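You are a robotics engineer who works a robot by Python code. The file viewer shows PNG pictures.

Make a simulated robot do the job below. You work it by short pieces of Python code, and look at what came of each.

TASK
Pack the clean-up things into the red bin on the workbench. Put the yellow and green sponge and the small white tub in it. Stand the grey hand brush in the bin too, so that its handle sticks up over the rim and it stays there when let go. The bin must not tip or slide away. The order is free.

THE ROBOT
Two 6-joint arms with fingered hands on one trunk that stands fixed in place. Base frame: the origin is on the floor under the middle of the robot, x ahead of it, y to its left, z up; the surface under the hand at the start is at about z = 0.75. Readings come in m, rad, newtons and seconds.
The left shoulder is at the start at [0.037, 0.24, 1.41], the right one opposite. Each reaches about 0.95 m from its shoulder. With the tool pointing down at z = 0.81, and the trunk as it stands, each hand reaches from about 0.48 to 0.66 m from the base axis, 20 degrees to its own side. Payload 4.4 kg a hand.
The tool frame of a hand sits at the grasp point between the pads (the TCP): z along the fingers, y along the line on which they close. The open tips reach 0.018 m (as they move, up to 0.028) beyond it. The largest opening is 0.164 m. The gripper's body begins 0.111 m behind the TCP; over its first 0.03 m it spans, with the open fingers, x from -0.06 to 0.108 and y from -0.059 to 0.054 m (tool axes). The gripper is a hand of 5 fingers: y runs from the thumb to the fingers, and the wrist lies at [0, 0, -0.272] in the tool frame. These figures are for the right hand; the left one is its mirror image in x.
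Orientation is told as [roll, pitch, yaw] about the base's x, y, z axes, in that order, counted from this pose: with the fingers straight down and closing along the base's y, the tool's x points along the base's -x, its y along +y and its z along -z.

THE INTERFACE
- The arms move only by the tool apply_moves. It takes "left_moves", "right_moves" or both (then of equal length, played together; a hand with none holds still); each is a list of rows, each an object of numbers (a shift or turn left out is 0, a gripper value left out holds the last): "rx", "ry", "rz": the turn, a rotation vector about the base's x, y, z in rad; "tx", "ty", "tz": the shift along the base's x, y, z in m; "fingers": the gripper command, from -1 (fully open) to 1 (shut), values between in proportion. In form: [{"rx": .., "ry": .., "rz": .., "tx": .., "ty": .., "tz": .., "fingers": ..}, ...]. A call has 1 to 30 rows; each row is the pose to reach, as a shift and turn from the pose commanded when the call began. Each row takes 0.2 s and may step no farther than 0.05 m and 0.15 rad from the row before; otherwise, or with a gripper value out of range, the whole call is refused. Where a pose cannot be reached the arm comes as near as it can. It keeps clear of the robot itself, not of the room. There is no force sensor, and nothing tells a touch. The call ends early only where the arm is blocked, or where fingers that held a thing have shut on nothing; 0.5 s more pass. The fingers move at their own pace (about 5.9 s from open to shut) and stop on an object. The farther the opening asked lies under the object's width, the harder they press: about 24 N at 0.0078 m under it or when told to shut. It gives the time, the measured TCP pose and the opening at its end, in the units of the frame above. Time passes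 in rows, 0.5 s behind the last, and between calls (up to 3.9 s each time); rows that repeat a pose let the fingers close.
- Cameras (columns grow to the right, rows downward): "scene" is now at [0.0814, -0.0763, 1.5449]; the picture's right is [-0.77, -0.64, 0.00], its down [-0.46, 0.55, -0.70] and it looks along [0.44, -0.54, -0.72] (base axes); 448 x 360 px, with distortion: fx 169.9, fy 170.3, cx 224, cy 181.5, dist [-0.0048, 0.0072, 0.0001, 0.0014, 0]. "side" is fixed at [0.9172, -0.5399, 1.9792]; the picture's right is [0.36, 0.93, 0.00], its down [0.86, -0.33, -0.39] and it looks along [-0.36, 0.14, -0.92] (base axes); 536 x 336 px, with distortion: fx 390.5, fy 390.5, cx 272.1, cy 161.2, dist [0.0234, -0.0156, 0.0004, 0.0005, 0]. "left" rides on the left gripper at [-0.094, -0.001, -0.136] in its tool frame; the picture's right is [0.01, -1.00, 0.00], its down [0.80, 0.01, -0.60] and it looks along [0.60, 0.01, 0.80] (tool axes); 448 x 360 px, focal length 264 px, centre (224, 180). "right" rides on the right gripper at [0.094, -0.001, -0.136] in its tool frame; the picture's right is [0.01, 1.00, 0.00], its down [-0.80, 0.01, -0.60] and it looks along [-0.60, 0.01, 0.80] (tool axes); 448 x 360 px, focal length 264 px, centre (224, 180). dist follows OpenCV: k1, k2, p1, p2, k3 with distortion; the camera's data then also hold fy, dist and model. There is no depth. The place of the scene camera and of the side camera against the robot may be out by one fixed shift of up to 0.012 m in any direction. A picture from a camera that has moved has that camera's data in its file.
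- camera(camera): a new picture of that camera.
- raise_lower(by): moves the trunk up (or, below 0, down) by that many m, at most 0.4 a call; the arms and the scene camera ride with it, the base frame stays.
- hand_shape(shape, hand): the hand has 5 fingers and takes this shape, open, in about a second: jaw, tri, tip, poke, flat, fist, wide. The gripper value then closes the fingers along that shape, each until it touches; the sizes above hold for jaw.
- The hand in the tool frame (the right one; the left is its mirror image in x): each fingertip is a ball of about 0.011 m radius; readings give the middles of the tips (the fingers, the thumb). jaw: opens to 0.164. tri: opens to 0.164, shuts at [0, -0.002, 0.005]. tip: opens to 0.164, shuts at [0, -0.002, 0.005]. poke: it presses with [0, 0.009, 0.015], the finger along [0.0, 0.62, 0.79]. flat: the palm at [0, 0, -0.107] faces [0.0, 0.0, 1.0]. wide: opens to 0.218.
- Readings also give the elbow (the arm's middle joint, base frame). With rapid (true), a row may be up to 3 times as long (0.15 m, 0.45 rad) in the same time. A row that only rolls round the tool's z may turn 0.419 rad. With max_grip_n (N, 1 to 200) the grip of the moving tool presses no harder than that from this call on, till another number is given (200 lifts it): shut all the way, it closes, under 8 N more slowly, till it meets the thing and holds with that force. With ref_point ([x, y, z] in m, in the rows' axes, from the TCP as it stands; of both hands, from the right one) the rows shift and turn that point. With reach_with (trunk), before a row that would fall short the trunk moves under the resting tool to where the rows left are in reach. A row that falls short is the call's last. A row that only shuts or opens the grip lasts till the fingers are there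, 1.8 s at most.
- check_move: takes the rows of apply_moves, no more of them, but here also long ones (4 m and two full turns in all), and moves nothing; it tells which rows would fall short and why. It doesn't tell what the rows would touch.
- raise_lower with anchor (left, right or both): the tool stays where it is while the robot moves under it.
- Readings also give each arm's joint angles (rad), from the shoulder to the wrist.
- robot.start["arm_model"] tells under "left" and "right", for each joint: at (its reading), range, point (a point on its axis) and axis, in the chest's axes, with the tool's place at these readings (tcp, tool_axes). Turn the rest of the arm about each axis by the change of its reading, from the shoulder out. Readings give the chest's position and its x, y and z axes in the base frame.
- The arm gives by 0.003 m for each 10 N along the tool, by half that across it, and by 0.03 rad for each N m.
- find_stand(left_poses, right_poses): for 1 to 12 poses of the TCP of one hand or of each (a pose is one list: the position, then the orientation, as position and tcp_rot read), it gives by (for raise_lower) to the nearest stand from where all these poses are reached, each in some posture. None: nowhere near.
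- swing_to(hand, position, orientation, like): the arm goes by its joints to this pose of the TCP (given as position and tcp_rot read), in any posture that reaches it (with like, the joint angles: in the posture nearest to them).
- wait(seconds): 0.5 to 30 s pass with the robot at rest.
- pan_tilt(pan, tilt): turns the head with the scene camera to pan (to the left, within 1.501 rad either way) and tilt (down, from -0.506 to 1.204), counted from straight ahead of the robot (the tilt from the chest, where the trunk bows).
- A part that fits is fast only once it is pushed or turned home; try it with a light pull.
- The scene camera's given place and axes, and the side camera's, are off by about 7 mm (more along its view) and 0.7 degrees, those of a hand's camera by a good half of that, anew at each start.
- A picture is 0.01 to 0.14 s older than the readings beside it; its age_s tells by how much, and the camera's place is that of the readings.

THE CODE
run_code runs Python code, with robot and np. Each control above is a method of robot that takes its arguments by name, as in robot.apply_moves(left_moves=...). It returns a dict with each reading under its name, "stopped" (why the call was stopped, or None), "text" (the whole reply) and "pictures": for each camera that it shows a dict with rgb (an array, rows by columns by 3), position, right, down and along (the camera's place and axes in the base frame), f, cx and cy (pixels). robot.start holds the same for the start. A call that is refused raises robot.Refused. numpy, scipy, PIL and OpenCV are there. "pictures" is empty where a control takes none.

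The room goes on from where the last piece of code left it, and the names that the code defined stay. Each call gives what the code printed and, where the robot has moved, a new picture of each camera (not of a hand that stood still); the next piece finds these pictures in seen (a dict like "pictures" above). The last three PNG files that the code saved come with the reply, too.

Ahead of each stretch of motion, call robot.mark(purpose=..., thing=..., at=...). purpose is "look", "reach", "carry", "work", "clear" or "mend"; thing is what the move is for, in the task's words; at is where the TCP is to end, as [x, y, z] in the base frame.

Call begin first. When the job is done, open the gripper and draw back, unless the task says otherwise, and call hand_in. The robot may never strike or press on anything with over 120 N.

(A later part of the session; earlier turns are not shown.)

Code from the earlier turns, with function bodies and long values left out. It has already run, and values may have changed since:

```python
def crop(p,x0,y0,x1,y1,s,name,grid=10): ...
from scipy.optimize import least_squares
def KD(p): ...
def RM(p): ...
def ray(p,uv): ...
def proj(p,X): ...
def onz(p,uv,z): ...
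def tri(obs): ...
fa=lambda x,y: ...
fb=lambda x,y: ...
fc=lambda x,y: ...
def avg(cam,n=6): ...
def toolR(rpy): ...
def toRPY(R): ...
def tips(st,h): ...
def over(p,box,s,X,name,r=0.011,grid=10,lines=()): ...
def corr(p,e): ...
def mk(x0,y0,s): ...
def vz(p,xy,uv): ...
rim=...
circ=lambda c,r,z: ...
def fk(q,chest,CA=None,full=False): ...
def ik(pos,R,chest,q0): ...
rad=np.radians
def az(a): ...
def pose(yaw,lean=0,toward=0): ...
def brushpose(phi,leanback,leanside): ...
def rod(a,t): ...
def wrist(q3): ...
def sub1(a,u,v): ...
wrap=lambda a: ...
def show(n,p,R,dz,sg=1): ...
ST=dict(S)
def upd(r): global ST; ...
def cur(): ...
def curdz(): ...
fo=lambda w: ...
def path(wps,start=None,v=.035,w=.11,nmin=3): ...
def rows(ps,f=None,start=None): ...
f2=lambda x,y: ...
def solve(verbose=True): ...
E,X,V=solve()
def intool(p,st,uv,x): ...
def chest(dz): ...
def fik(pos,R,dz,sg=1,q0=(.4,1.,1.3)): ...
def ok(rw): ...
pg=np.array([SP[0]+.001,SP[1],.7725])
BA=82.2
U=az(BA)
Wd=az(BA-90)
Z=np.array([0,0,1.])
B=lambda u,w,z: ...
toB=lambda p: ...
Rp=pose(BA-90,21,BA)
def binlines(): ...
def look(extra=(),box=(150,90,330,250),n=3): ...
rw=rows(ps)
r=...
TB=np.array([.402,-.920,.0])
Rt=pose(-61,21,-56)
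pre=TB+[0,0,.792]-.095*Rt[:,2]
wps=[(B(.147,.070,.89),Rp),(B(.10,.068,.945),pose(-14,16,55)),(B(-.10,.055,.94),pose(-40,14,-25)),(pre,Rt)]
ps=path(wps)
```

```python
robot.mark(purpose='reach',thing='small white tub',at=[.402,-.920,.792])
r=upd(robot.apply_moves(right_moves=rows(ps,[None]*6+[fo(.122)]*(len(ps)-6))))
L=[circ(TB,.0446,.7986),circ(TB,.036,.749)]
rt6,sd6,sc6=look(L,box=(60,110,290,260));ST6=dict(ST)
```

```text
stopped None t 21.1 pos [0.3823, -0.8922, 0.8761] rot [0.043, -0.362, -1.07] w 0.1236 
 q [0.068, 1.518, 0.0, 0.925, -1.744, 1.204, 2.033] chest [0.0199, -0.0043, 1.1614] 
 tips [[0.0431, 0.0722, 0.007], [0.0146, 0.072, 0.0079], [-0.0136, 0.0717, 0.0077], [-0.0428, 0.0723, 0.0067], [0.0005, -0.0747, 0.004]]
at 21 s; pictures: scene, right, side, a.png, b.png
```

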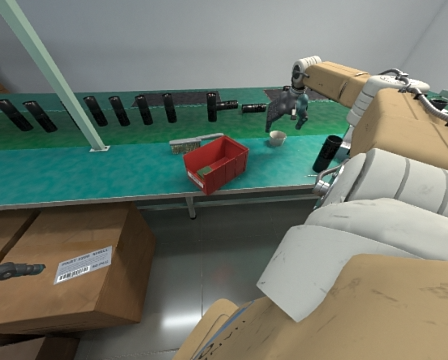

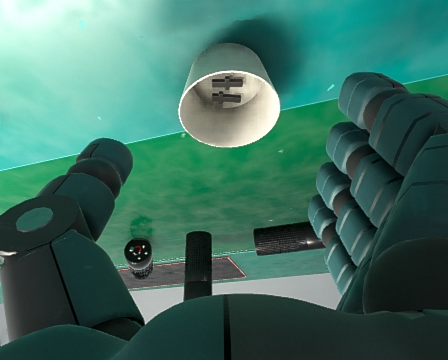

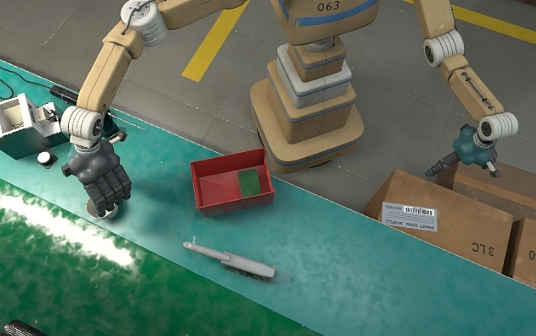

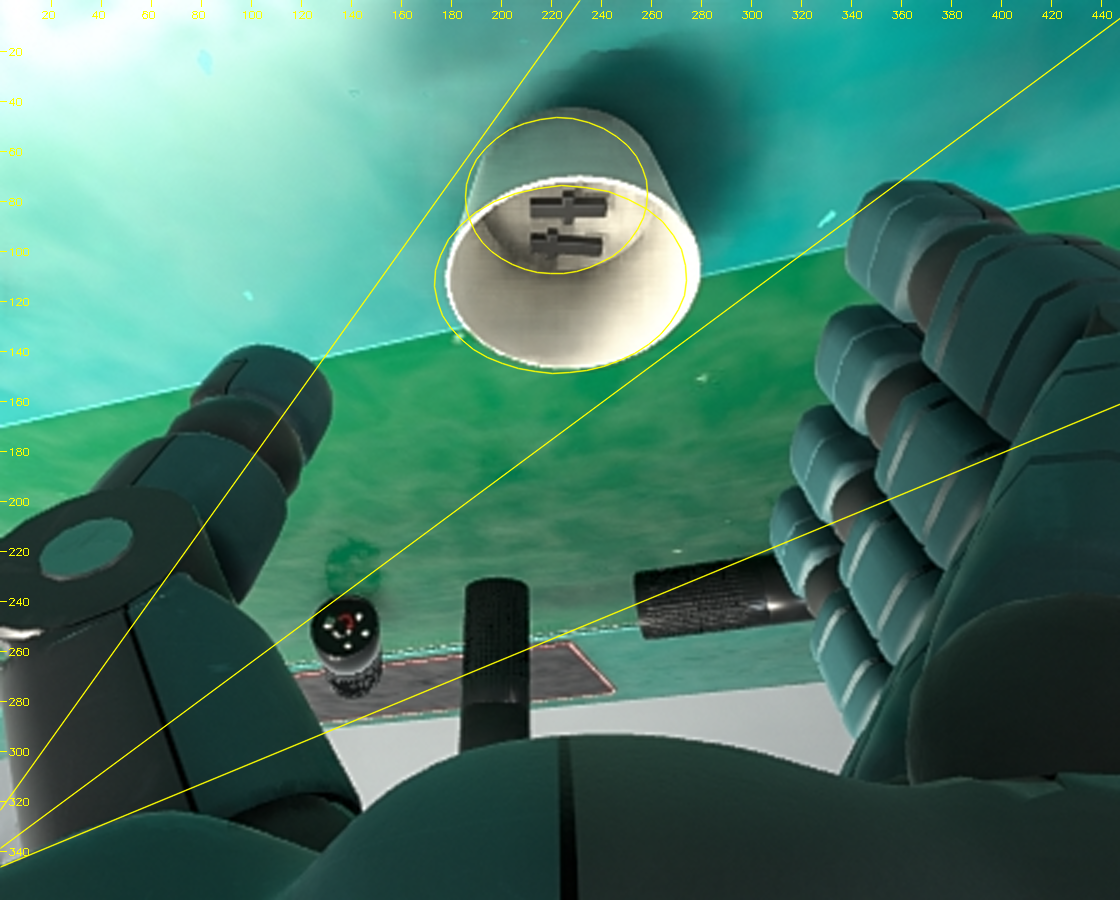

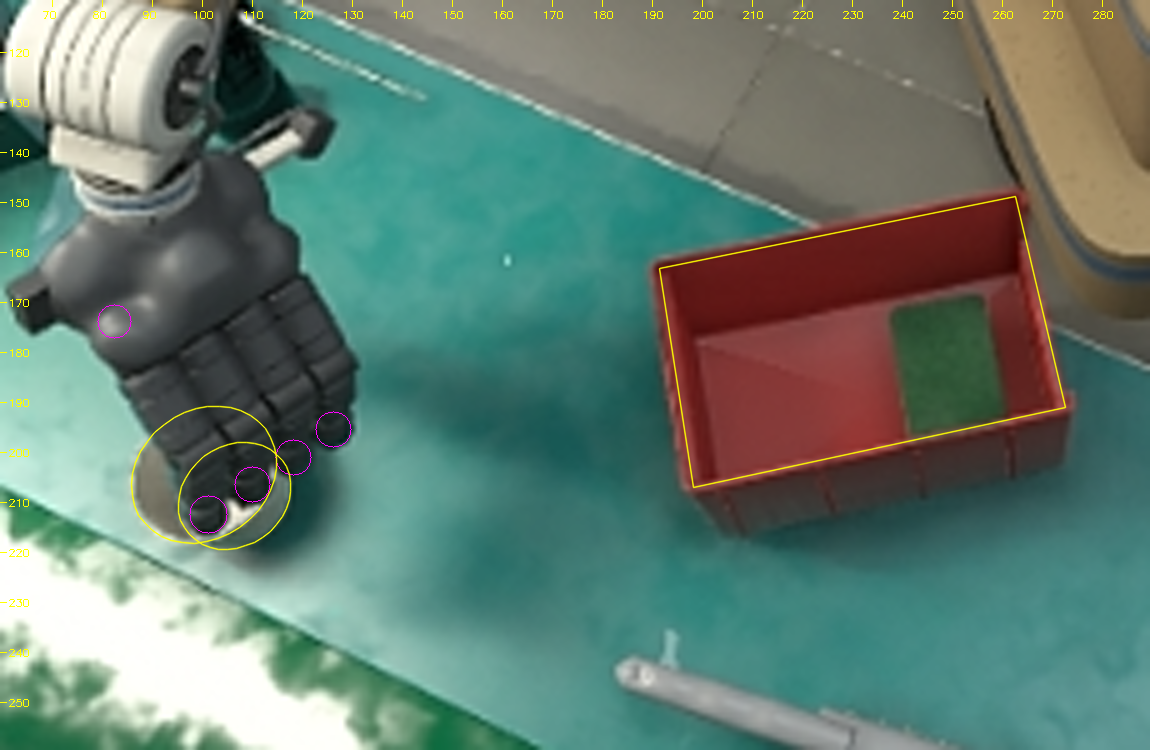

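```python
r6=corr(rt6,E['right']);g=mk(0,0,2.5)
rim6=[g(*q) for q in[(446,278),(458,235),(500,193),(570,175),(640,190),(688,230),(701,272),(686,322),(635,360),(570,370),(500,355),(458,318)]]
base6=[g(*q) for q in[(500,135),(535,112),(570,107),(610,116),(640,140)]]
def rs(x):
    r=[np.hypot(*(onz(r6,uv,x[3])[:2]-x[:2]))-x[2] for uv in rim6]+[np.hypot(*(onz(r6,uv,.749)[:2]-x[:2]))-x[4] for uv in base6]
    r+=[np.hypot(*(onz(V['sd'],uv,x[3])[:2]-x[:2]-x[5:7]))-x[2] for uv in rim]+list(.3*x[5:7])
    return r
s=least_squares(rs,[.4,-.92,.045,.8,.036,0,0],x_scale=.01);print(s.x,np.abs(s.fun).max())
TUB=s.x
h=mk(60,110,5)
print([toB(onz(V['sd'],h(*q),.783)) for q in[(889,308),(985,291),(907,434),(1003,412)]])
crop(sc6,160,120,300,200,8,'a.png');crop(rt6,170,35,290,155,7,'b.png')
```

```text
[ 0.403  -0.9129  0.0444  0.8026  0.0341 -0.0001 -0.0063] 0.0018810354476383286
[array([0.1332, 0.0218, 0.783 ]), array([0.1977, 0.0238, 0.783 ]), array([0.1283, 0.1099, 0.783 ]), array([0.1917, 0.1089, 0.783 ])]
at 21 s; pictures: a.png, b.png
```

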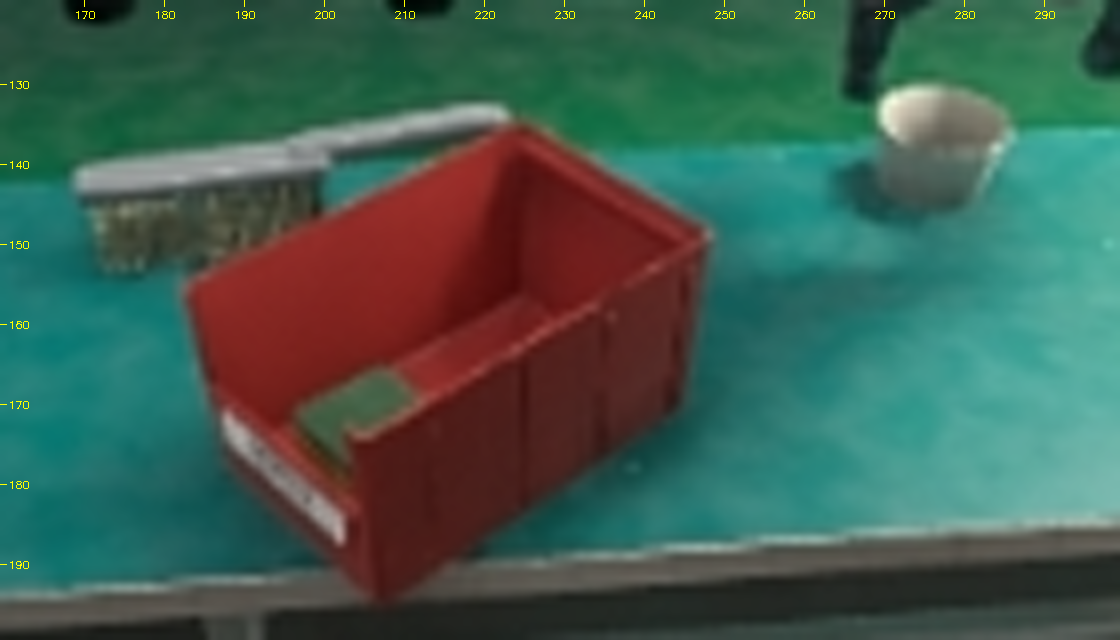

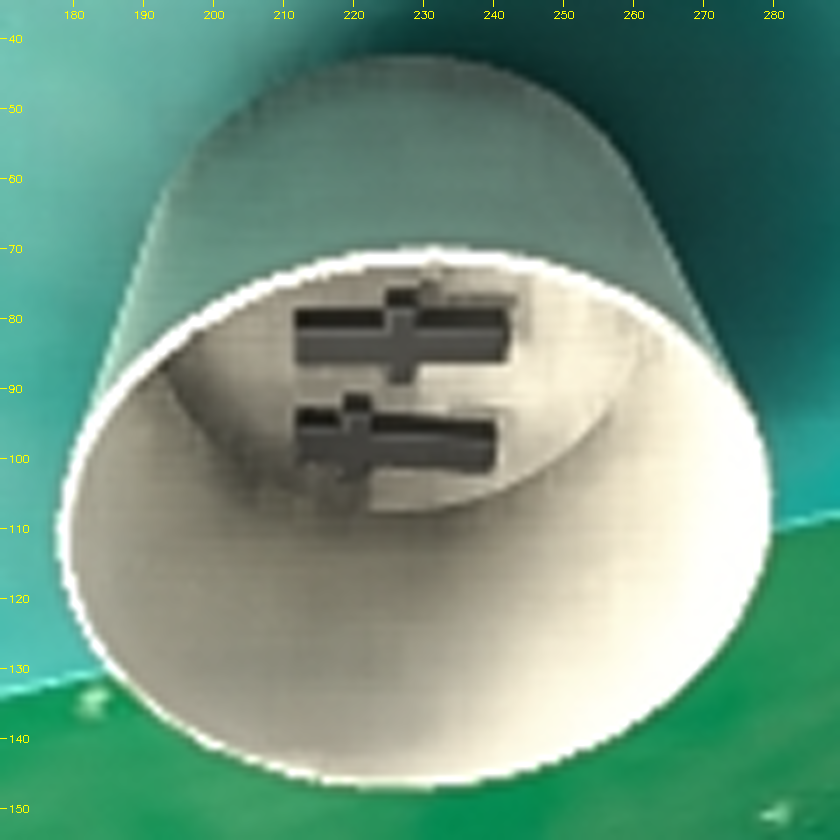

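```python
TB=np.array([.403,-.9135,0]); pt=TB+[0,0,.783]-.0055*Rt[:,2]
ps=path([(pt-.04*Rt[:,2],Rt),(pt,Rt)],v=.025); rw=rows(ps)+rows([ps[-1]],fo(.072)); assert ok(rw)
r=upd(robot.apply_moves(right_moves=rw,max_grip_n=12))
L=[circ(TB,.0446,.802),circ(TB,.035,.749)]
def look(extra=(),box=(150,90,330,250),n=3,bin=True):
    a,b,c=avg('right',n),avg('side',n),avg('scene',n)
    over(corr(a,E['right']),(0,0,448,360),2.5,[],'a.png',grid=20,lines=(binlines() if bin else [])+list(extra))
    over(corr(b,E['side']),box,5,tips(ST,'right'),'b.png',lines=binlines()[:1]+list(extra))
    return a,b,c
rt7,sd7,sc7=look(L,box=(50,130,170,250),bin=False);ST7=dict(ST)
```

```text
7 every row is in reach
stopped None t 24.5 pos [0.4018, -0.914, 0.7879] rot [0.03, -0.363, -1.072] w 0.0751 
 q [0.394, 1.269, 0.0, 0.567, -2.059, 1.155, 1.827] chest [0.0203, -0.0042, 1.1614] 
 tips [[0.0431, 0.0473, 0.007], [0.0134, 0.0466, 0.0071], [-0.0145, 0.0465, 0.0065], [-0.043, 0.0469, 0.0075], [0.0, -0.0539, 0.0037]]
at 25 s; pictures: scene, right, side, a.png, b.png
```

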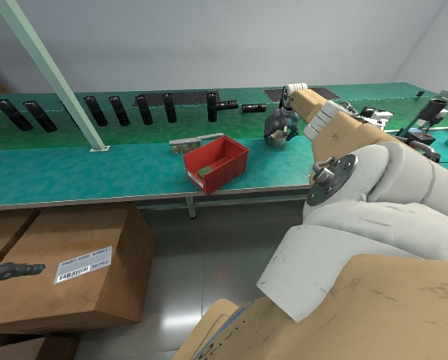

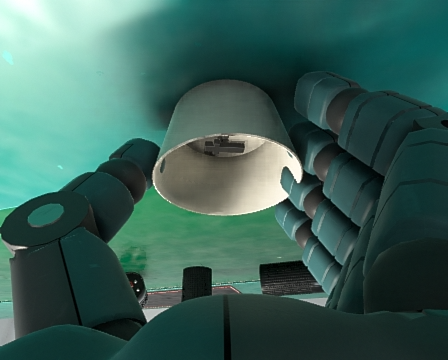

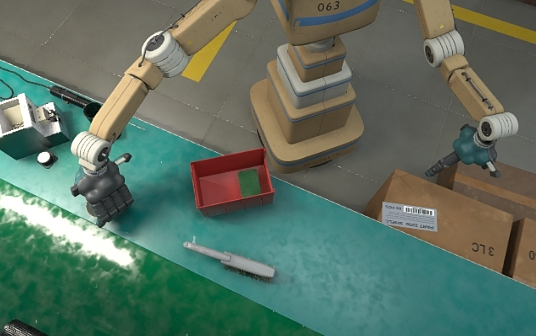

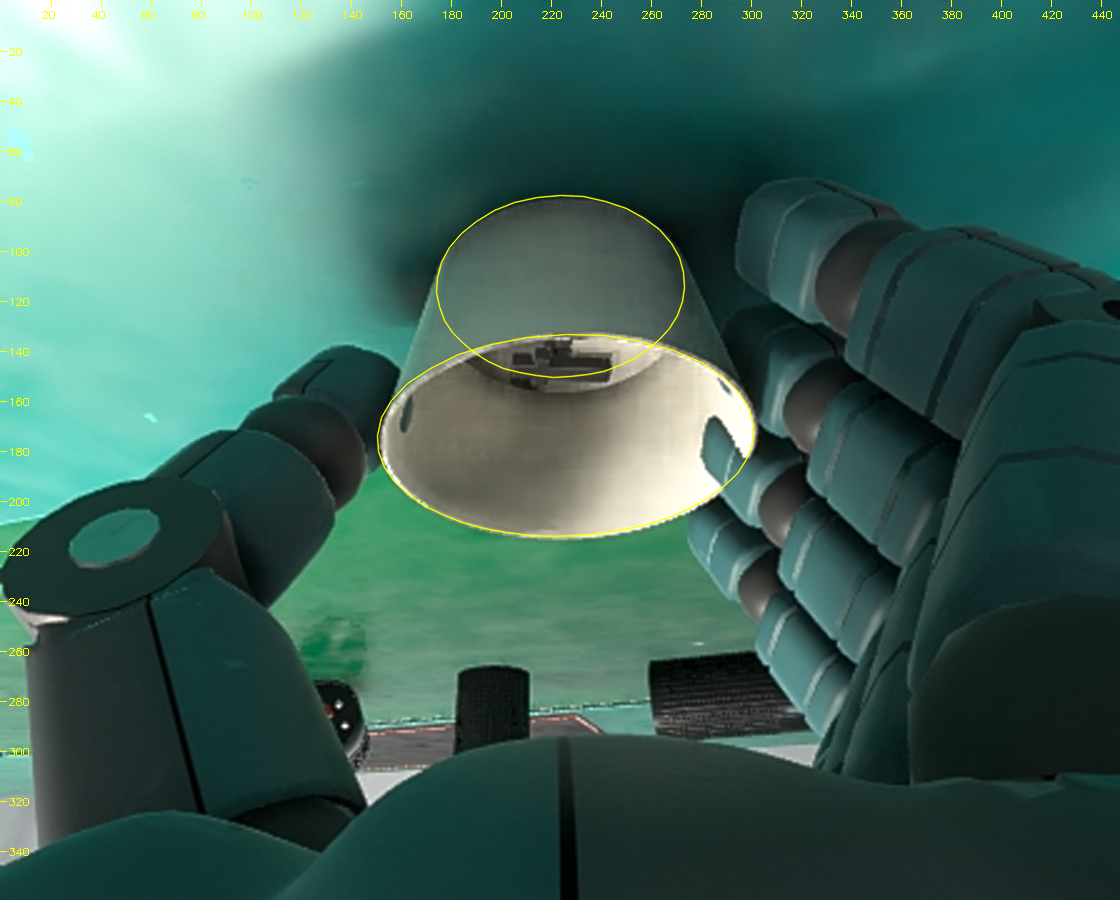

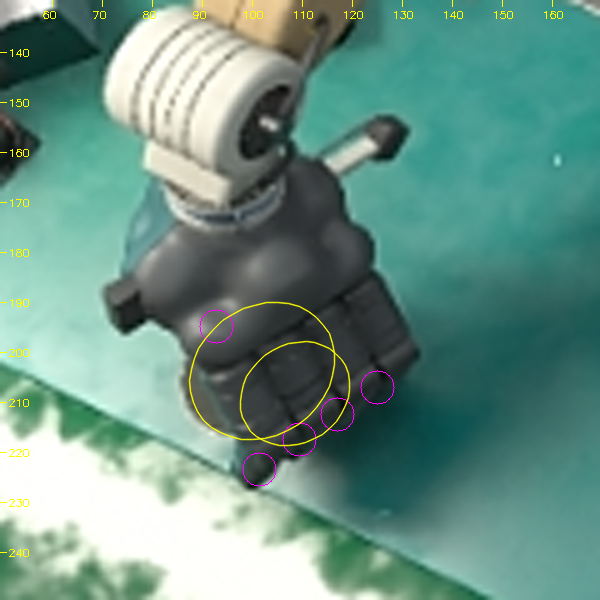

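```python
p7,R7=cur(); tub_b=R7.T@(TB+[0,0,.749]-p7); tub_a=R7.T@Z
def binpose(lw,lu,yaw=BA-90):
    v=np.tan(rad(lw))*Wd+np.tan(rad(lu))*U
    return pose(yaw,np.degrees(np.arctan(np.linalg.norm(v))),np.degrees(np.arctan2(v[1],v[0])))
Rb=binpose(13,-5)
wps=[(p7+[-.003,.008,.06],Rt),(B(-.12,.05,.945),pose(-38,20,-40)),(B(.102,.079,.945),Rb)]
ps=path(wps,v=.03); print([round(float(fik(p,R,curdz())[2]),2) for p,R in ps]); rw=rows(ps); assert ok(rw)
robot.mark(purpose='carry',thing='small white tub',at=B(.117,.079,.796).round(3).tolist())
r=upd(robot.apply_moves(right_moves=rw))
def tublines(p,R):
    a=R@tub_a;b=p+R@tub_b;e1=np.cross(a,U);e1/=np.linalg.norm(e1);e2=np.cross(a,e1)
    return [[b+a*h+r*(np.cos(t)*e1+np.sin(t)*e2) for t in np.linspace(0,2*np.pi,40)] for h,r in((0,.035),(.053,.0446))]
rt8,sd8,sc8=look(tublines(*cur()));ST8=dict(ST);print(toB(cur()[0]))
```

```text
[0.41, 0.5, 0.62, 0.74, 0.74, 0.76, 0.8, 0.83, 0.63, 0.54, 0.6, 0.49, 0.68, 0.78, 0.61, 0.46, 0.32, 0.24, 0.22]
19 right hand would fall short: row 9, 10, 11, 12, 13, 14, 15 (row 9: the arm can't take that pose from this posture; short by 0.01 m and 0.017 rad; another posture of the arm reaches the last pose; with reach_with the robot looks for a place from which the rows are in reach)
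Traceback (most recent call last):
  File "code23", line 8, in <module>
    ps=path(wps,v=.03); print([round(float(fik(p,R,curdz())[2]),2) for p,R in ps]); rw=rows(ps); assert ok(rw)
                                                                                                        ~~^^^^
AssertionError
at 25 s; pictures: scene, side
```

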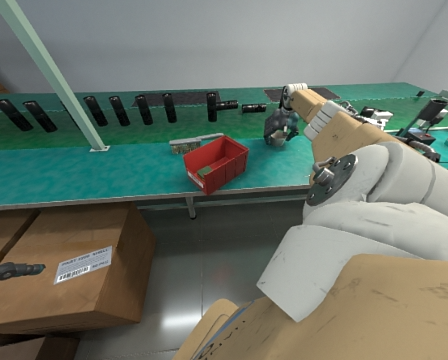

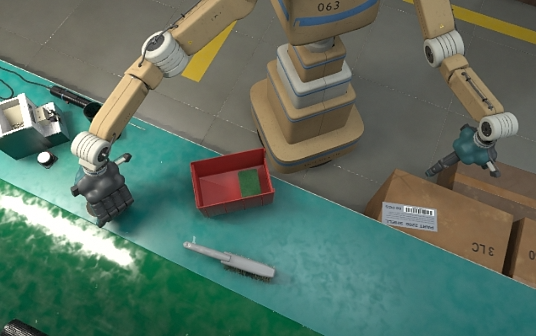

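```python
def tublines(p,R):
    a=R@tub_a;b=p+R@tub_b;e1=np.cross(a,U);e1/=np.linalg.norm(e1);e2=np.cross(a,e1)
    return [[b+a*h+r*(np.cos(t)*e1+np.sin(t)*e2) for t in np.linspace(0,2*np.pi,40)] for h,r in((0,.035),(.053,.0446))]
wps=[(p7+[.003,.010,.06],Rt),(B(-.12,.085,.94),pose(-44,18,-44)),(B(.102,.079,.94),Rb)]
ps=path(wps,v=.03)
for p,R in ps: show(toB(p).round(3),p,R,curdz())
rw=rows(ps); assert ok(rw)
robot.mark(purpose='carry',thing='small white tub',at=B(.117,.079,.796).round(3).tolist())
r=upd(robot.apply_moves(right_moves=rw))
rt8,sd8,sc8=look(tublines(*cur()));ST8=dict(ST);print(toB(cur()[0]))
```

```text
[-0.301  0.042  0.796] [ 0.5   1.25  0.44 -2.11  1.15  1.75] err 0.000 mar 0.41 el [ 0.17 -0.56  1.08]
   [-0.299  0.042  0.815] [ 0.45  1.28  0.53 -2.08  1.19  1.8 ] err 0.000 mar 0.49 el [ 0.15 -0.57  1.09]
   [-0.293  0.043  0.843] [ 0.39  1.33  0.64 -2.03  1.24  1.87] err 0.000 mar 0.61 el [ 0.14 -0.58  1.1 ]
   [-0.278  0.047  0.868] [ 0.34  1.38  0.76 -1.99  1.28  1.94] err 0.000 mar 0.72 el [ 0.12 -0.58  1.11]
   [-0.258  0.053  0.888] [ 0.3   1.42  0.87 -1.95  1.32  1.99] err 0.000 mar 0.69 el [ 0.11 -0.58  1.12]
   [-0.234  0.06   0.904] [ 0.27  1.45  0.96 -1.91  1.35  2.04] err 0.000 mar 0.65 el [ 0.11 -0.59  1.13]
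   [-0.209  0.068  0.917] [ 0.26  1.47  1.05 -1.89  1.38  2.07] err 0.000 mar 0.62 el [ 0.1  -0.59  1.14]
   [-0.183  0.075  0.928] [ 0.25  1.49  1.13 -1.87  1.41  2.09] err 0.000 mar 0.59 el [ 0.1  -0.59  1.14]
   [-0.156  0.081  0.936] [ 0.25  1.5   1.21 -1.86  1.44  2.11] err 0.000 mar 0.57 el [ 0.1  -0.59  1.15]
   [-0.127  0.085  0.94 ] [ 0.24  1.51  1.29 -1.84  1.46  2.13] err 0.000 mar 0.55 el [ 0.1  -0.59  1.15]
   [-0.098  0.086  0.94 ] [ 0.23  1.52  1.37 -1.83  1.47  2.15] err 0.000 mar 0.53 el [ 0.1  -0.59  1.15]
   [-0.069  0.087  0.94 ] [ 0.23  1.51  1.45 -1.82  1.49  2.16] err 0.000 mar 0.52 el [ 0.1  -0.59  1.15]
   [-0.039  0.087  0.94 ] [ 0.24  1.5   1.52 -1.83  1.52  2.15] err 0.000 mar 0.49 el [ 0.1  -0.59  1.15]
   [-0.01   0.087  0.94 ] [ 0.26  1.48  1.59 -1.84  1.56  2.14] err 0.000 mar 0.45 el [ 0.1  -0.59  1.14]
   [0.019 0.086 0.94 ] [ 0.29  1.44  1.65 -1.86  1.61  2.12] err 0.000 mar 0.40 el [ 0.11 -0.59  1.13]
   [0.048 0.085 0.94 ] [ 0.32  1.4   1.71 -1.88  1.66  2.09] err 0.000 mar 0.34 el [ 0.12 -0.58  1.12]
   [0.077 0.082 0.94 ] [ 0.36  1.35  1.77 -1.9   1.73  2.06] err 0.000 mar 0.28 el [ 0.13 -0.58  1.1 ]
   [0.095 0.08  0.94 ] [ 0.38  1.31  1.8  -1.92  1.77  2.03] err 0.000 mar 0.24 el [ 0.14 -0.57  1.09]
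   [0.102 0.079 0.94 ] [ 0.39  1.3   1.81 -1.93  1.79  2.03] err 0.000 mar 0.22 el [ 0.14 -0.57  1.09]
19 every row is in reach
stopped None t 29.4 pos [0.4915, -0.5178, 0.9426] rot [-0.09, -0.231, -0.13] w 0.0753 
 q [0.375, 1.344, 0.0, 1.862, -1.888, 1.766, 2.072] chest [0.0195, -0.0029, 1.1609] 
 tips [[0.0431, 0.0473, 0.007], [0.0134, 0.0466, 0.0071], [-0.0145, 0.0465, 0.0065], [-0.043, 0.0469, 0.0075], [0.0, -0.0539, 0.0037]]
[0.1033 0.0768 0.9426]
at 29 s; pictures: scene, right, side, a.png, b.png
```

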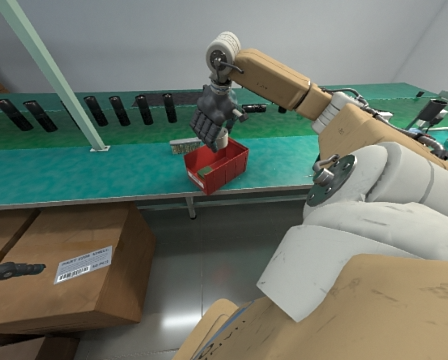

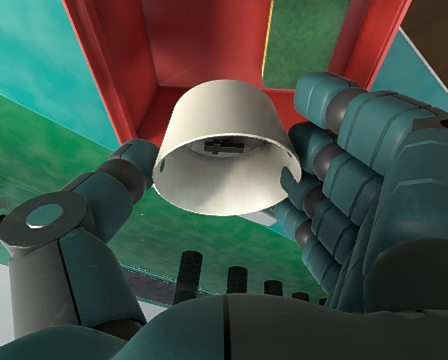

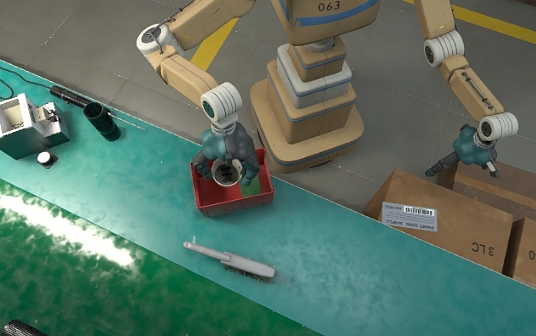

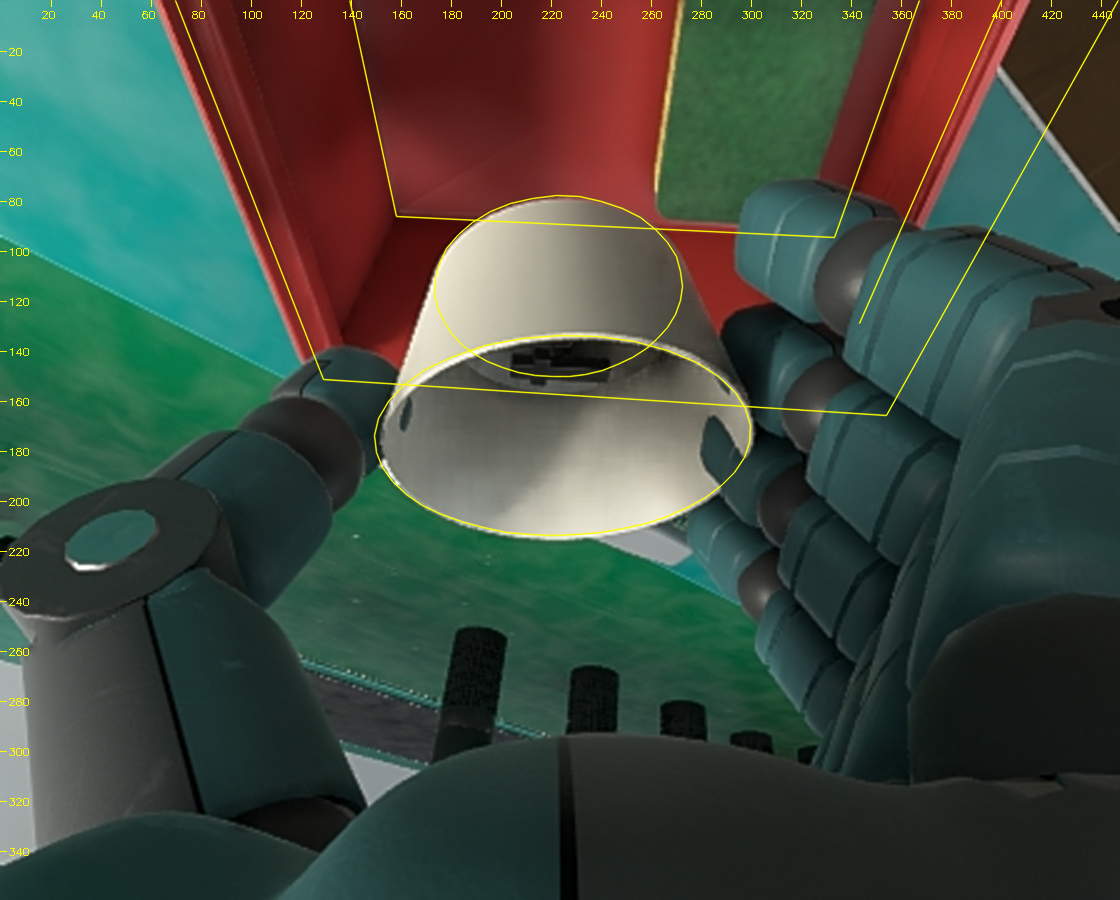

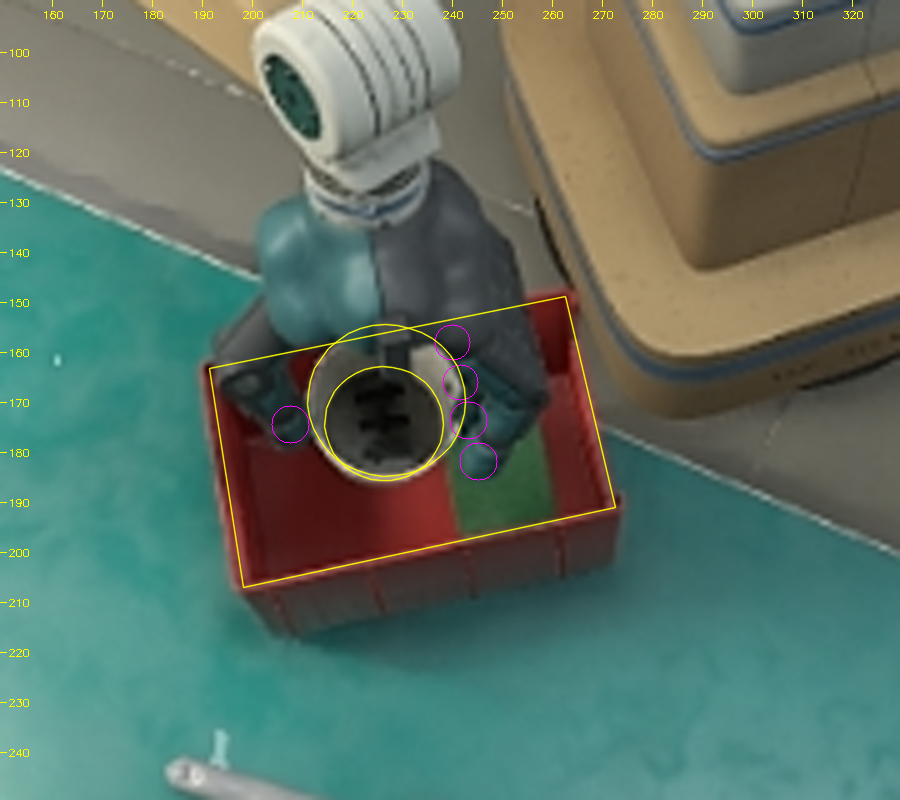

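```python
r8=corr(rt8,E['right'])
print('sponge',[toB(onz(r8,g(*q),.783)).round(4) for q in[(684,2),(659,190),(874,2),(820,175),(700,222)]])
print('ledge',[toB(onz(r8,g(*q),.862)).round(4) for q in[(224,2),(333,310)]])
print(intool(r8,ST8,g(2,575),.010),intool(r8,ST8,g(113,537),.014))
def handpts(w):
    t=w/2+.011
    P=[((0,-t-.004,.0035),.013),((0,-.058-.23*w,-.056),.016),((0,-.045,-.105),.016)]
    for x in(.043,-.043): P+=[((x,t,.007),.012),((x,t+.012,-.017),.012),((x,.058+.3*w,-.051),.013),((x,.047,-.105),.014)]
    P+=[((x,y,-.125),.018) for x in(.046,-.046) for y in(.04,-.04)]+[((.097,0,-.138),.017)]
    return P
def report(p,R,w=.075):
    Q=[(toB(p+R@np.array(c)),r) for c,r in handpts(w)]
    def d(q,r,ax,val,sg,top):
        h=sg*(q[ax]-val);v=q[2]-top
        return (np.hypot(h,v) if v>0 else abs(h))-r
    T=np.array([toB(x) for x in tublines(p,R)[0]]);i=np.argmax(T[:,0])
    print(toB(p).round(3),'back %.3f front %.3f near %.3f far %.3f'%tuple(min(d(q,r,*a) for q,r in Q) for a in[(0,.006,1,.872),(0,.224,-1,.817),(1,0,1,.872),(1,.141,-1,.872)]),'maxu %.3f'%max(q[0]+r for q,r in Q),
      'finger low %.3f'%(Q[3][0][2]-.011),'base c',T[:-1].mean(0).round(3),'front',T[i].round(3),'low %.3f'%T[:,2].min(),'tilt %.0f'%np.degrees(np.arccos((R@tub_a)[2])))
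for u,w,z,lw,lu in[(.096,.078,.87,13,-8),(.092,.078,.825,13,-8),(.093,.078,.808,13,-8),(.105,.078,.806,13,-3),(.117,.078,.803,13,1),(.117,.078,.798,13,2)]:
    report(B(u,w,z),binpose(lw,lu))
report(B(.117,.078,.799),binpose(13,2),.097)
```

```text
sponge [array([0.1338, 0.0329, 0.783 ]), array([0.1329, 0.1036, 0.783 ]), array([0.1989, 0.0313, 0.783 ]), array([0.199 , 0.0938, 0.783 ]), array([0.153, 0.118, 0.783])]
ledge [array([0.0074, 0.0128, 0.862 ]), array([0.0088, 0.1151, 0.862 ])]
[ 0.01   -0.0917 -0.0654] [ 0.014  -0.0745 -0.0603]
[0.096 0.078 0.87 ] back 0.025 front 0.072 near 0.021 far 0.007 maxu 0.196 finger low 0.836 base c [0.091 0.073 0.832] front [0.126 0.073 0.826] low 0.824 tilt 12
[0.092 0.078 0.825] back 0.010 front 0.046 near 0.013 far 0.007 maxu 0.192 finger low 0.791 base c [0.087 0.073 0.787] front [0.122 0.073 0.781] low 0.779 tilt 12
[0.093 0.078 0.808] back 0.004 front 0.036 near 0.011 far 0.007 maxu 0.193 finger low 0.774 base c [0.088 0.073 0.77 ] front [0.123 0.073 0.764] low 0.762 tilt 12
[0.105 0.078 0.806] back 0.011 front 0.031 near 0.012 far 0.007 maxu 0.201 finger low 0.776 base c [0.103 0.073 0.767] front [0.138 0.074 0.765] low 0.762 tilt 9
[0.117 0.078 0.803] back 0.019 front 0.026 near 0.011 far 0.008 maxu 0.210 finger low 0.776 base c [0.118 0.073 0.764] front [0.153 0.074 0.764] low 0.760 tilt 8
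[0.117 0.078 0.798] back 0.018 front 0.024 near 0.010 far 0.008 maxu 0.209 finger low 0.772 base c [0.118 0.073 0.759] front [0.153 0.074 0.759] low 0.755 tilt 8
[0.117 0.078 0.799] back 0.013 front 0.020 near 0.010 far 0.008 maxu 0.215 finger low 0.774 base c [0.118 0.073 0.76 ] front [0.153 0.074 0.76 ] low 0.756 tilt 8
at 29 s; pictures: none, as the robot has not moved
```

```python
ps=path([(B(.096,.078,.87),binpose(13,-7)),(B(.092,.078,.822),binpose(12,-7))],v=.028)
ps+=[(B(u,w,z),binpose(lw,lu,BA-90+dy)) for u,w,z,lw,lu,dy in[(.095,.078,.817,12,-6,0),(.103,.079,.815,12,-4,1),(.111,.079,.813,12,-1.5,2),(.117,.080,.811,12,1,3),(.117,.080,.806,12,2,4),(.115,.080,.802,12,2,4)]]
for p,R in ps[3:]: report(p,R)
rw=rows(ps); assert ok(rw)
r=upd(robot.apply_moves(right_moves=rw))
rt9,sd9,sc9=look(tublines(*cur()));ST9=dict(ST);report(*cur())
```

```text
[0.096 0.078 0.869] back 0.024 front 0.072 near 0.021 far 0.007 maxu 0.195 finger low 0.836 base c [0.092 0.073 0.83 ] front [0.126 0.074 0.825] low 0.823 tilt 11
[0.094 0.078 0.843] back 0.022 front 0.059 near 0.013 far 0.007 maxu 0.193 finger low 0.811 base c [0.089 0.073 0.805] front [0.124 0.073 0.8  ] low 0.798 tilt 12
[0.092 0.078 0.828] back 0.011 front 0.049 near 0.013 far 0.007 maxu 0.192 finger low 0.795 base c [0.088 0.072 0.79 ] front [0.123 0.073 0.784] low 0.782 tilt 12
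[0.092 0.078 0.822] back 0.006 front 0.046 near 0.013 far 0.007 maxu 0.192 finger low 0.790 base c [0.088 0.072 0.784] front [0.122 0.073 0.779] low 0.776 tilt 12
[0.095 0.078 0.817] back 0.005 front 0.042 near 0.013 far 0.007 maxu 0.194 finger low 0.785 base c [0.091 0.072 0.779] front [0.126 0.073 0.774] low 0.772 tilt 12
[0.103 0.079 0.815] back 0.010 front 0.038 near 0.013 far 0.007 maxu 0.201 finger low 0.785 base c [0.1   0.073 0.777] front [0.135 0.074 0.773] low 0.770 tilt 11
[0.111 0.079 0.813] back 0.015 front 0.035 near 0.011 far 0.008 maxu 0.207 finger low 0.785 base c [0.11  0.073 0.775] front [0.145 0.074 0.772] low 0.769 tilt 10
[0.117 0.08  0.811] back 0.019 front 0.033 near 0.010 far 0.008 maxu 0.212 finger low 0.784 base c [0.117 0.074 0.773] front [0.152 0.075 0.771] low 0.767 tilt 9
[0.117 0.08  0.806] back 0.018 front 0.031 near 0.009 far 0.009 maxu 0.211 finger low 0.780 base c [0.118 0.074 0.768] front [0.153 0.075 0.767] low 0.762 tilt 9
[0.115 0.08  0.802] back 0.016 front 0.030 near 0.009 far 0.009 maxu 0.209 finger low 0.776 base c [0.116 0.074 0.764] front [0.151 0.075 0.763] low 0.758 tilt 9
13 every row is in reach
stopped None t 32.4 pos [0.4963, -0.5058, 0.8046] rot [0.027, -0.208, -0.066] w 0.0753 
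 q [0.223, 1.098, 0.0, 1.747, -2.046, 1.602, 1.857] chest [0.0192, -0.0027, 1.1609] 
 tips [[0.0431, 0.0473, 0.007], [0.0134, 0.0466, 0.0071], [-0.0145, 0.0465, 0.0065], [-0.043, 0.0469, 0.0075], [0.0, -0.0539, 0.0037]]
[0.116 0.08  0.805] back 0.017 front 0.032 near 0.008 far 0.009 maxu 0.210 finger low 0.779 base c [0.117 0.074 0.766] front [0.152 0.075 0.765] low 0.761 tilt 9
at 32 s; pictures: scene, right, side, a.png, b.png
```

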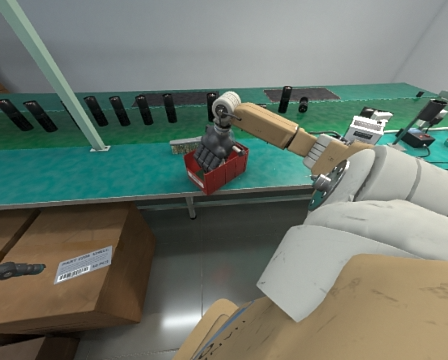

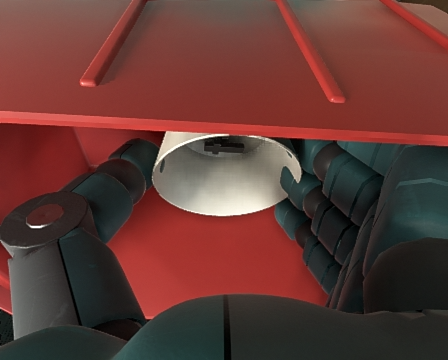

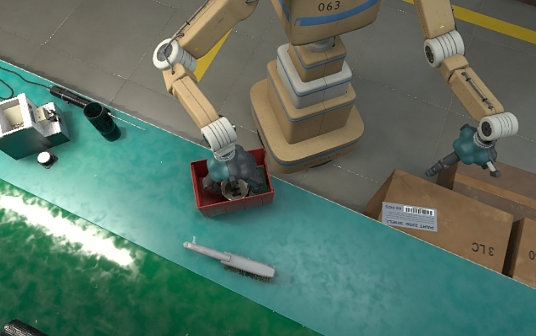

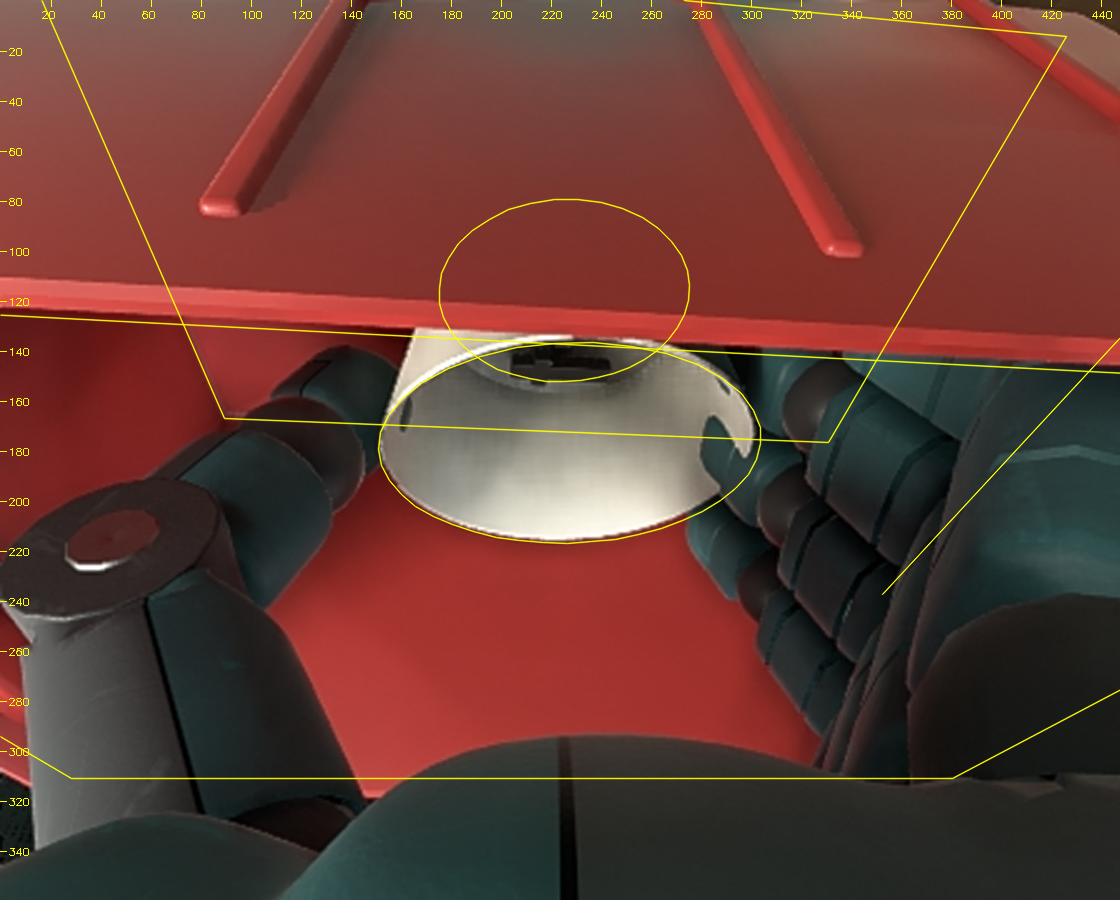

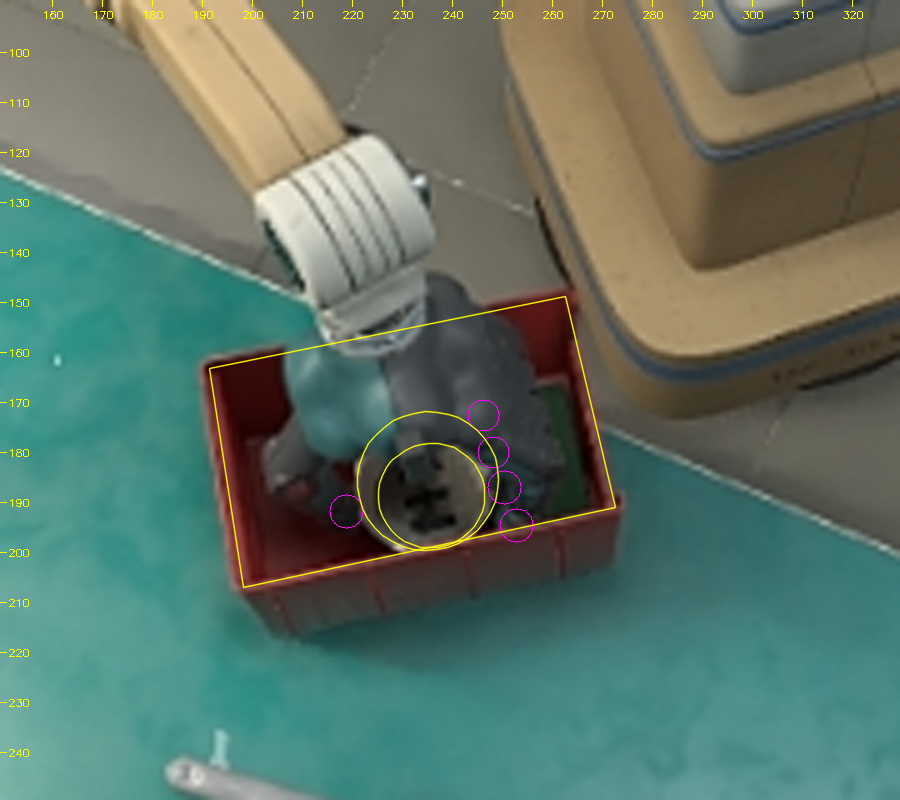

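```python
bt=(X['bta']+X['btb'])/2; be=X['bend']; bd=(be-bt)*[1,1,0]; BL=np.linalg.norm(bd); bd/=BL; print(bt,be,BL,np.degrees(np.arctan2(-bd[1],-bd[0])))
gb=bt+.222*bd; gb[2]=.813; print(gb)
for dz in(-.24,-.30,-.34):
    for l in(11,12,13,14,15): show(f'{dz} {l}',gb+[0,0,.005],pose(52.5,l,-37.5),dz)
for l in(13,14):
    Rk=pose(52.5,l,-37.5); pk=gb-.005*Rk[:,2]
    p9,R9=cur()
    ps=path([(B(.114,.073,.885),binpose(11,0,BA-88)),(B(.09,.10,.94),pose(5,12,-20)),(B(.02,.20,.935),pose(35,13,-35)),(pk+[0,0,.07],Rk),(pk,Rk)])
    ok(rows(ps))
for p,R in ps: report(p,R,.07)
for dz in(-.15,-.1,-.05,0):
    show(f'pre {dz}',B(.035,.03,1.12),brushpose(-8,5,3),dz,-1,(-.3,.9,1.8))
    show(f'end {dz}',B(.02,-.045,.96),brushpose(-8,23,7),dz,-1,(-.3,.7,1.5))
```

```text
[ 0.7903 -0.483   0.8077] [ 0.6171 -0.7083  0.8179] 0.2842427752275408 52.44567770336517
[ 0.655 -0.659  0.813]
   -0.24 11 [ 1.12  0.85  0.28 -2.69  1.28  0.06] err 0.007 mar 0.17 el [ 0.35 -0.43  1.14]
   -0.24 12 [ 1.17  0.84  0.18 -2.67  1.31  0.09] err 0.001 mar 0.14 el [ 0.34 -0.44  1.13]
   -0.24 13 [ 1.07  0.85  0.36 -2.63  1.38  0.15] err 0.000 mar 0.23 el [ 0.33 -0.45  1.1 ]
   -0.24 14 [ 1.01  0.85  0.47 -2.61  1.4   0.18] err 0.000 mar 0.25 el [ 0.32 -0.45  1.08]
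   -0.24 15 [ 0.96  0.86  0.54 -2.6   1.41  0.21] err 0.000 mar 0.27 el [ 0.31 -0.46  1.07]
   -0.3 11 [ 1.18  0.89  0.34 -2.66  1.49  0.13] err 0.000 mar 0.20 el [ 0.34 -0.45  1.07]
   -0.3 12 [ 1.11  0.9   0.46 -2.63  1.53  0.16] err 0.000 mar 0.24 el [ 0.33 -0.46  1.06]
   -0.3 13 [ 1.06  0.91  0.54 -2.6   1.54  0.19] err 0.000 mar 0.26 el [ 0.32 -0.46  1.05]
   -0.3 14 [ 1.03  0.91  0.6  -2.59  1.55  0.22] err 0.000 mar 0.27 el [ 0.32 -0.47  1.04]
   -0.3 15 [ 0.99  0.92  0.66 -2.57  1.55  0.24] err 0.000 mar 0.29 el [ 0.31 -0.47  1.03]
   -0.34 11 [ 1.2   0.93  0.42 -2.66  1.59  0.14] err 0.000 mar 0.21 el [ 0.34 -0.46  1.04]
   -0.34 12 [ 1.15  0.93  0.51 -2.63  1.61  0.17] err 0.000 mar 0.24 el [ 0.33 -0.46  1.03]
   -0.34 13 [ 1.11  0.94  0.58 -2.6   1.62  0.2 ] err 0.000 mar 0.26 el [ 0.32 -0.47  1.02]
   -0.34 14 [ 1.07  0.94  0.64 -2.59  1.63  0.22] err 0.000 mar 0.28 el [ 0.32 -0.47  1.01]
   -0.34 15 [ 1.04  0.95  0.69 -2.57  1.63  0.24] err 0.000 mar 0.29 el [ 0.31 -0.48  1.  ]
17 every row is in reach
17 every row is in reach
[0.116 0.078 0.814] back 0.018 front 0.039 near 0.008 far 0.011 maxu 0.208 finger low 0.788 base c [0.116 0.072 0.775] front [0.151 0.073 0.774] low 0.770 tilt 9
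[0.115 0.075 0.836] back 0.021 front 0.048 near 0.007 far 0.013 maxu 0.207 finger low 0.810 base c [0.116 0.068 0.797] front [0.151 0.07  0.796] low 0.791 tilt 9
[0.114 0.073 0.87 ] back 0.045 front 0.063 near 0.014 far 0.014 maxu 0.207 finger low 0.844 base c [0.114 0.067 0.831] front [0.149 0.068 0.83 ] low 0.825 tilt 10
[0.111 0.076 0.903] back 0.049 front 0.087 near 0.024 far 0.027 maxu 0.206 finger low 0.876 base c [0.11  0.07  0.865] front [0.145 0.071 0.862] low 0.858 tilt 10
[0.099 0.089 0.931] back 0.060 front 0.117 near 0.047 far 0.048 maxu 0.199 finger low 0.902 base c [0.096 0.083 0.893] front [0.131 0.084 0.889] low 0.886 tilt 11
[0.086 0.105 0.94 ] back 0.063 front 0.134 near 0.061 far 0.053 maxu 0.189 finger low 0.910 base c [0.081 0.099 0.902] front [0.115 0.1   0.896] low 0.894 tilt 12
[0.072 0.124 0.94 ] back 0.060 front 0.138 near 0.073 far 0.051 maxu 0.177 finger low 0.908 base c [0.065 0.118 0.902] front [0.099 0.119 0.894] low 0.893 tilt 14
[0.057 0.144 0.939] back 0.059 front 0.144 near 0.087 far 0.051 maxu 0.164 finger low 0.907 base c [0.049 0.139 0.901] front [0.082 0.14  0.892] low 0.892 tilt 16
[0.043 0.165 0.938] back 0.057 front 0.151 near 0.104 far 0.045 maxu 0.150 finger low 0.906 base c [0.033 0.161 0.901] front [0.066 0.161 0.89 ] low 0.890 tilt 18
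[0.029 0.186 0.936] back 0.042 front 0.159 near 0.120 far 0.035 maxu 0.135 finger low 0.905 base c [0.017 0.182 0.899] front [0.05  0.183 0.888] low 0.887 tilt 20
[0.016 0.206 0.934] back 0.032 front 0.167 near 0.131 far 0.030 maxu 0.120 finger low 0.903 base c [0.003 0.204 0.897] front [0.035 0.204 0.884] low 0.884 tilt 22
[0.004 0.226 0.925] back 0.023 front 0.172 near 0.140 far 0.030 maxu 0.105 finger low 0.895 base c [-0.01   0.225  0.889] front [0.022 0.226 0.875] low 0.875 tilt 23
[-0.007  0.246  0.91 ] back 0.020 front 0.176 near 0.149 far 0.037 maxu 0.090 finger low 0.881 base c [-0.023  0.246  0.874] front [0.009 0.247 0.86 ] low 0.860 tilt 25
[-0.014  0.257  0.881] back 0.017 front 0.169 near 0.150 far 0.030 maxu 0.081 finger low 0.852 base c [-0.03   0.258  0.845] front [0.002 0.26  0.83 ] low 0.830 tilt 26
[-0.014  0.257  0.847] back 0.001 front 0.154 near 0.145 far 0.005 maxu 0.081 finger low 0.818 base c [-0.03   0.258  0.811] front [0.002 0.26  0.796] low 0.796 tilt 26
[-0.014  0.257  0.826] back 0.000 front 0.148 near 0.145 far 0.004 maxu 0.081 finger low 0.797 base c [-0.03   0.258  0.79 ] front [0.002 0.26  0.775] low 0.775 tilt 26
[-0.014  0.257  0.818] back 0.000 front 0.146 near 0.145 far 0.004 maxu 0.081 finger low 0.789 base c [-0.03   0.258  0.782] front [0.002 0.26  0.767] low 0.767 tilt 26
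Traceback (most recent call last):
  File "code27", line 13, in <module>
    show(f'pre {dz}',B(.035,.03,1.12),brushpose(-8,5,3),dz,-1,(-.3,.9,1.8))
    ~~~~^^^^^^^^^^^^^^^^^^^^^^^^^^^^^^^^^^^^^^^^^^^^^^^^^^^^^^^^^^^^^^^^^^^
TypeError: show() takes from 4 to 5 positional arguments but 6 were given
at 32 s; pictures: scene, side
```

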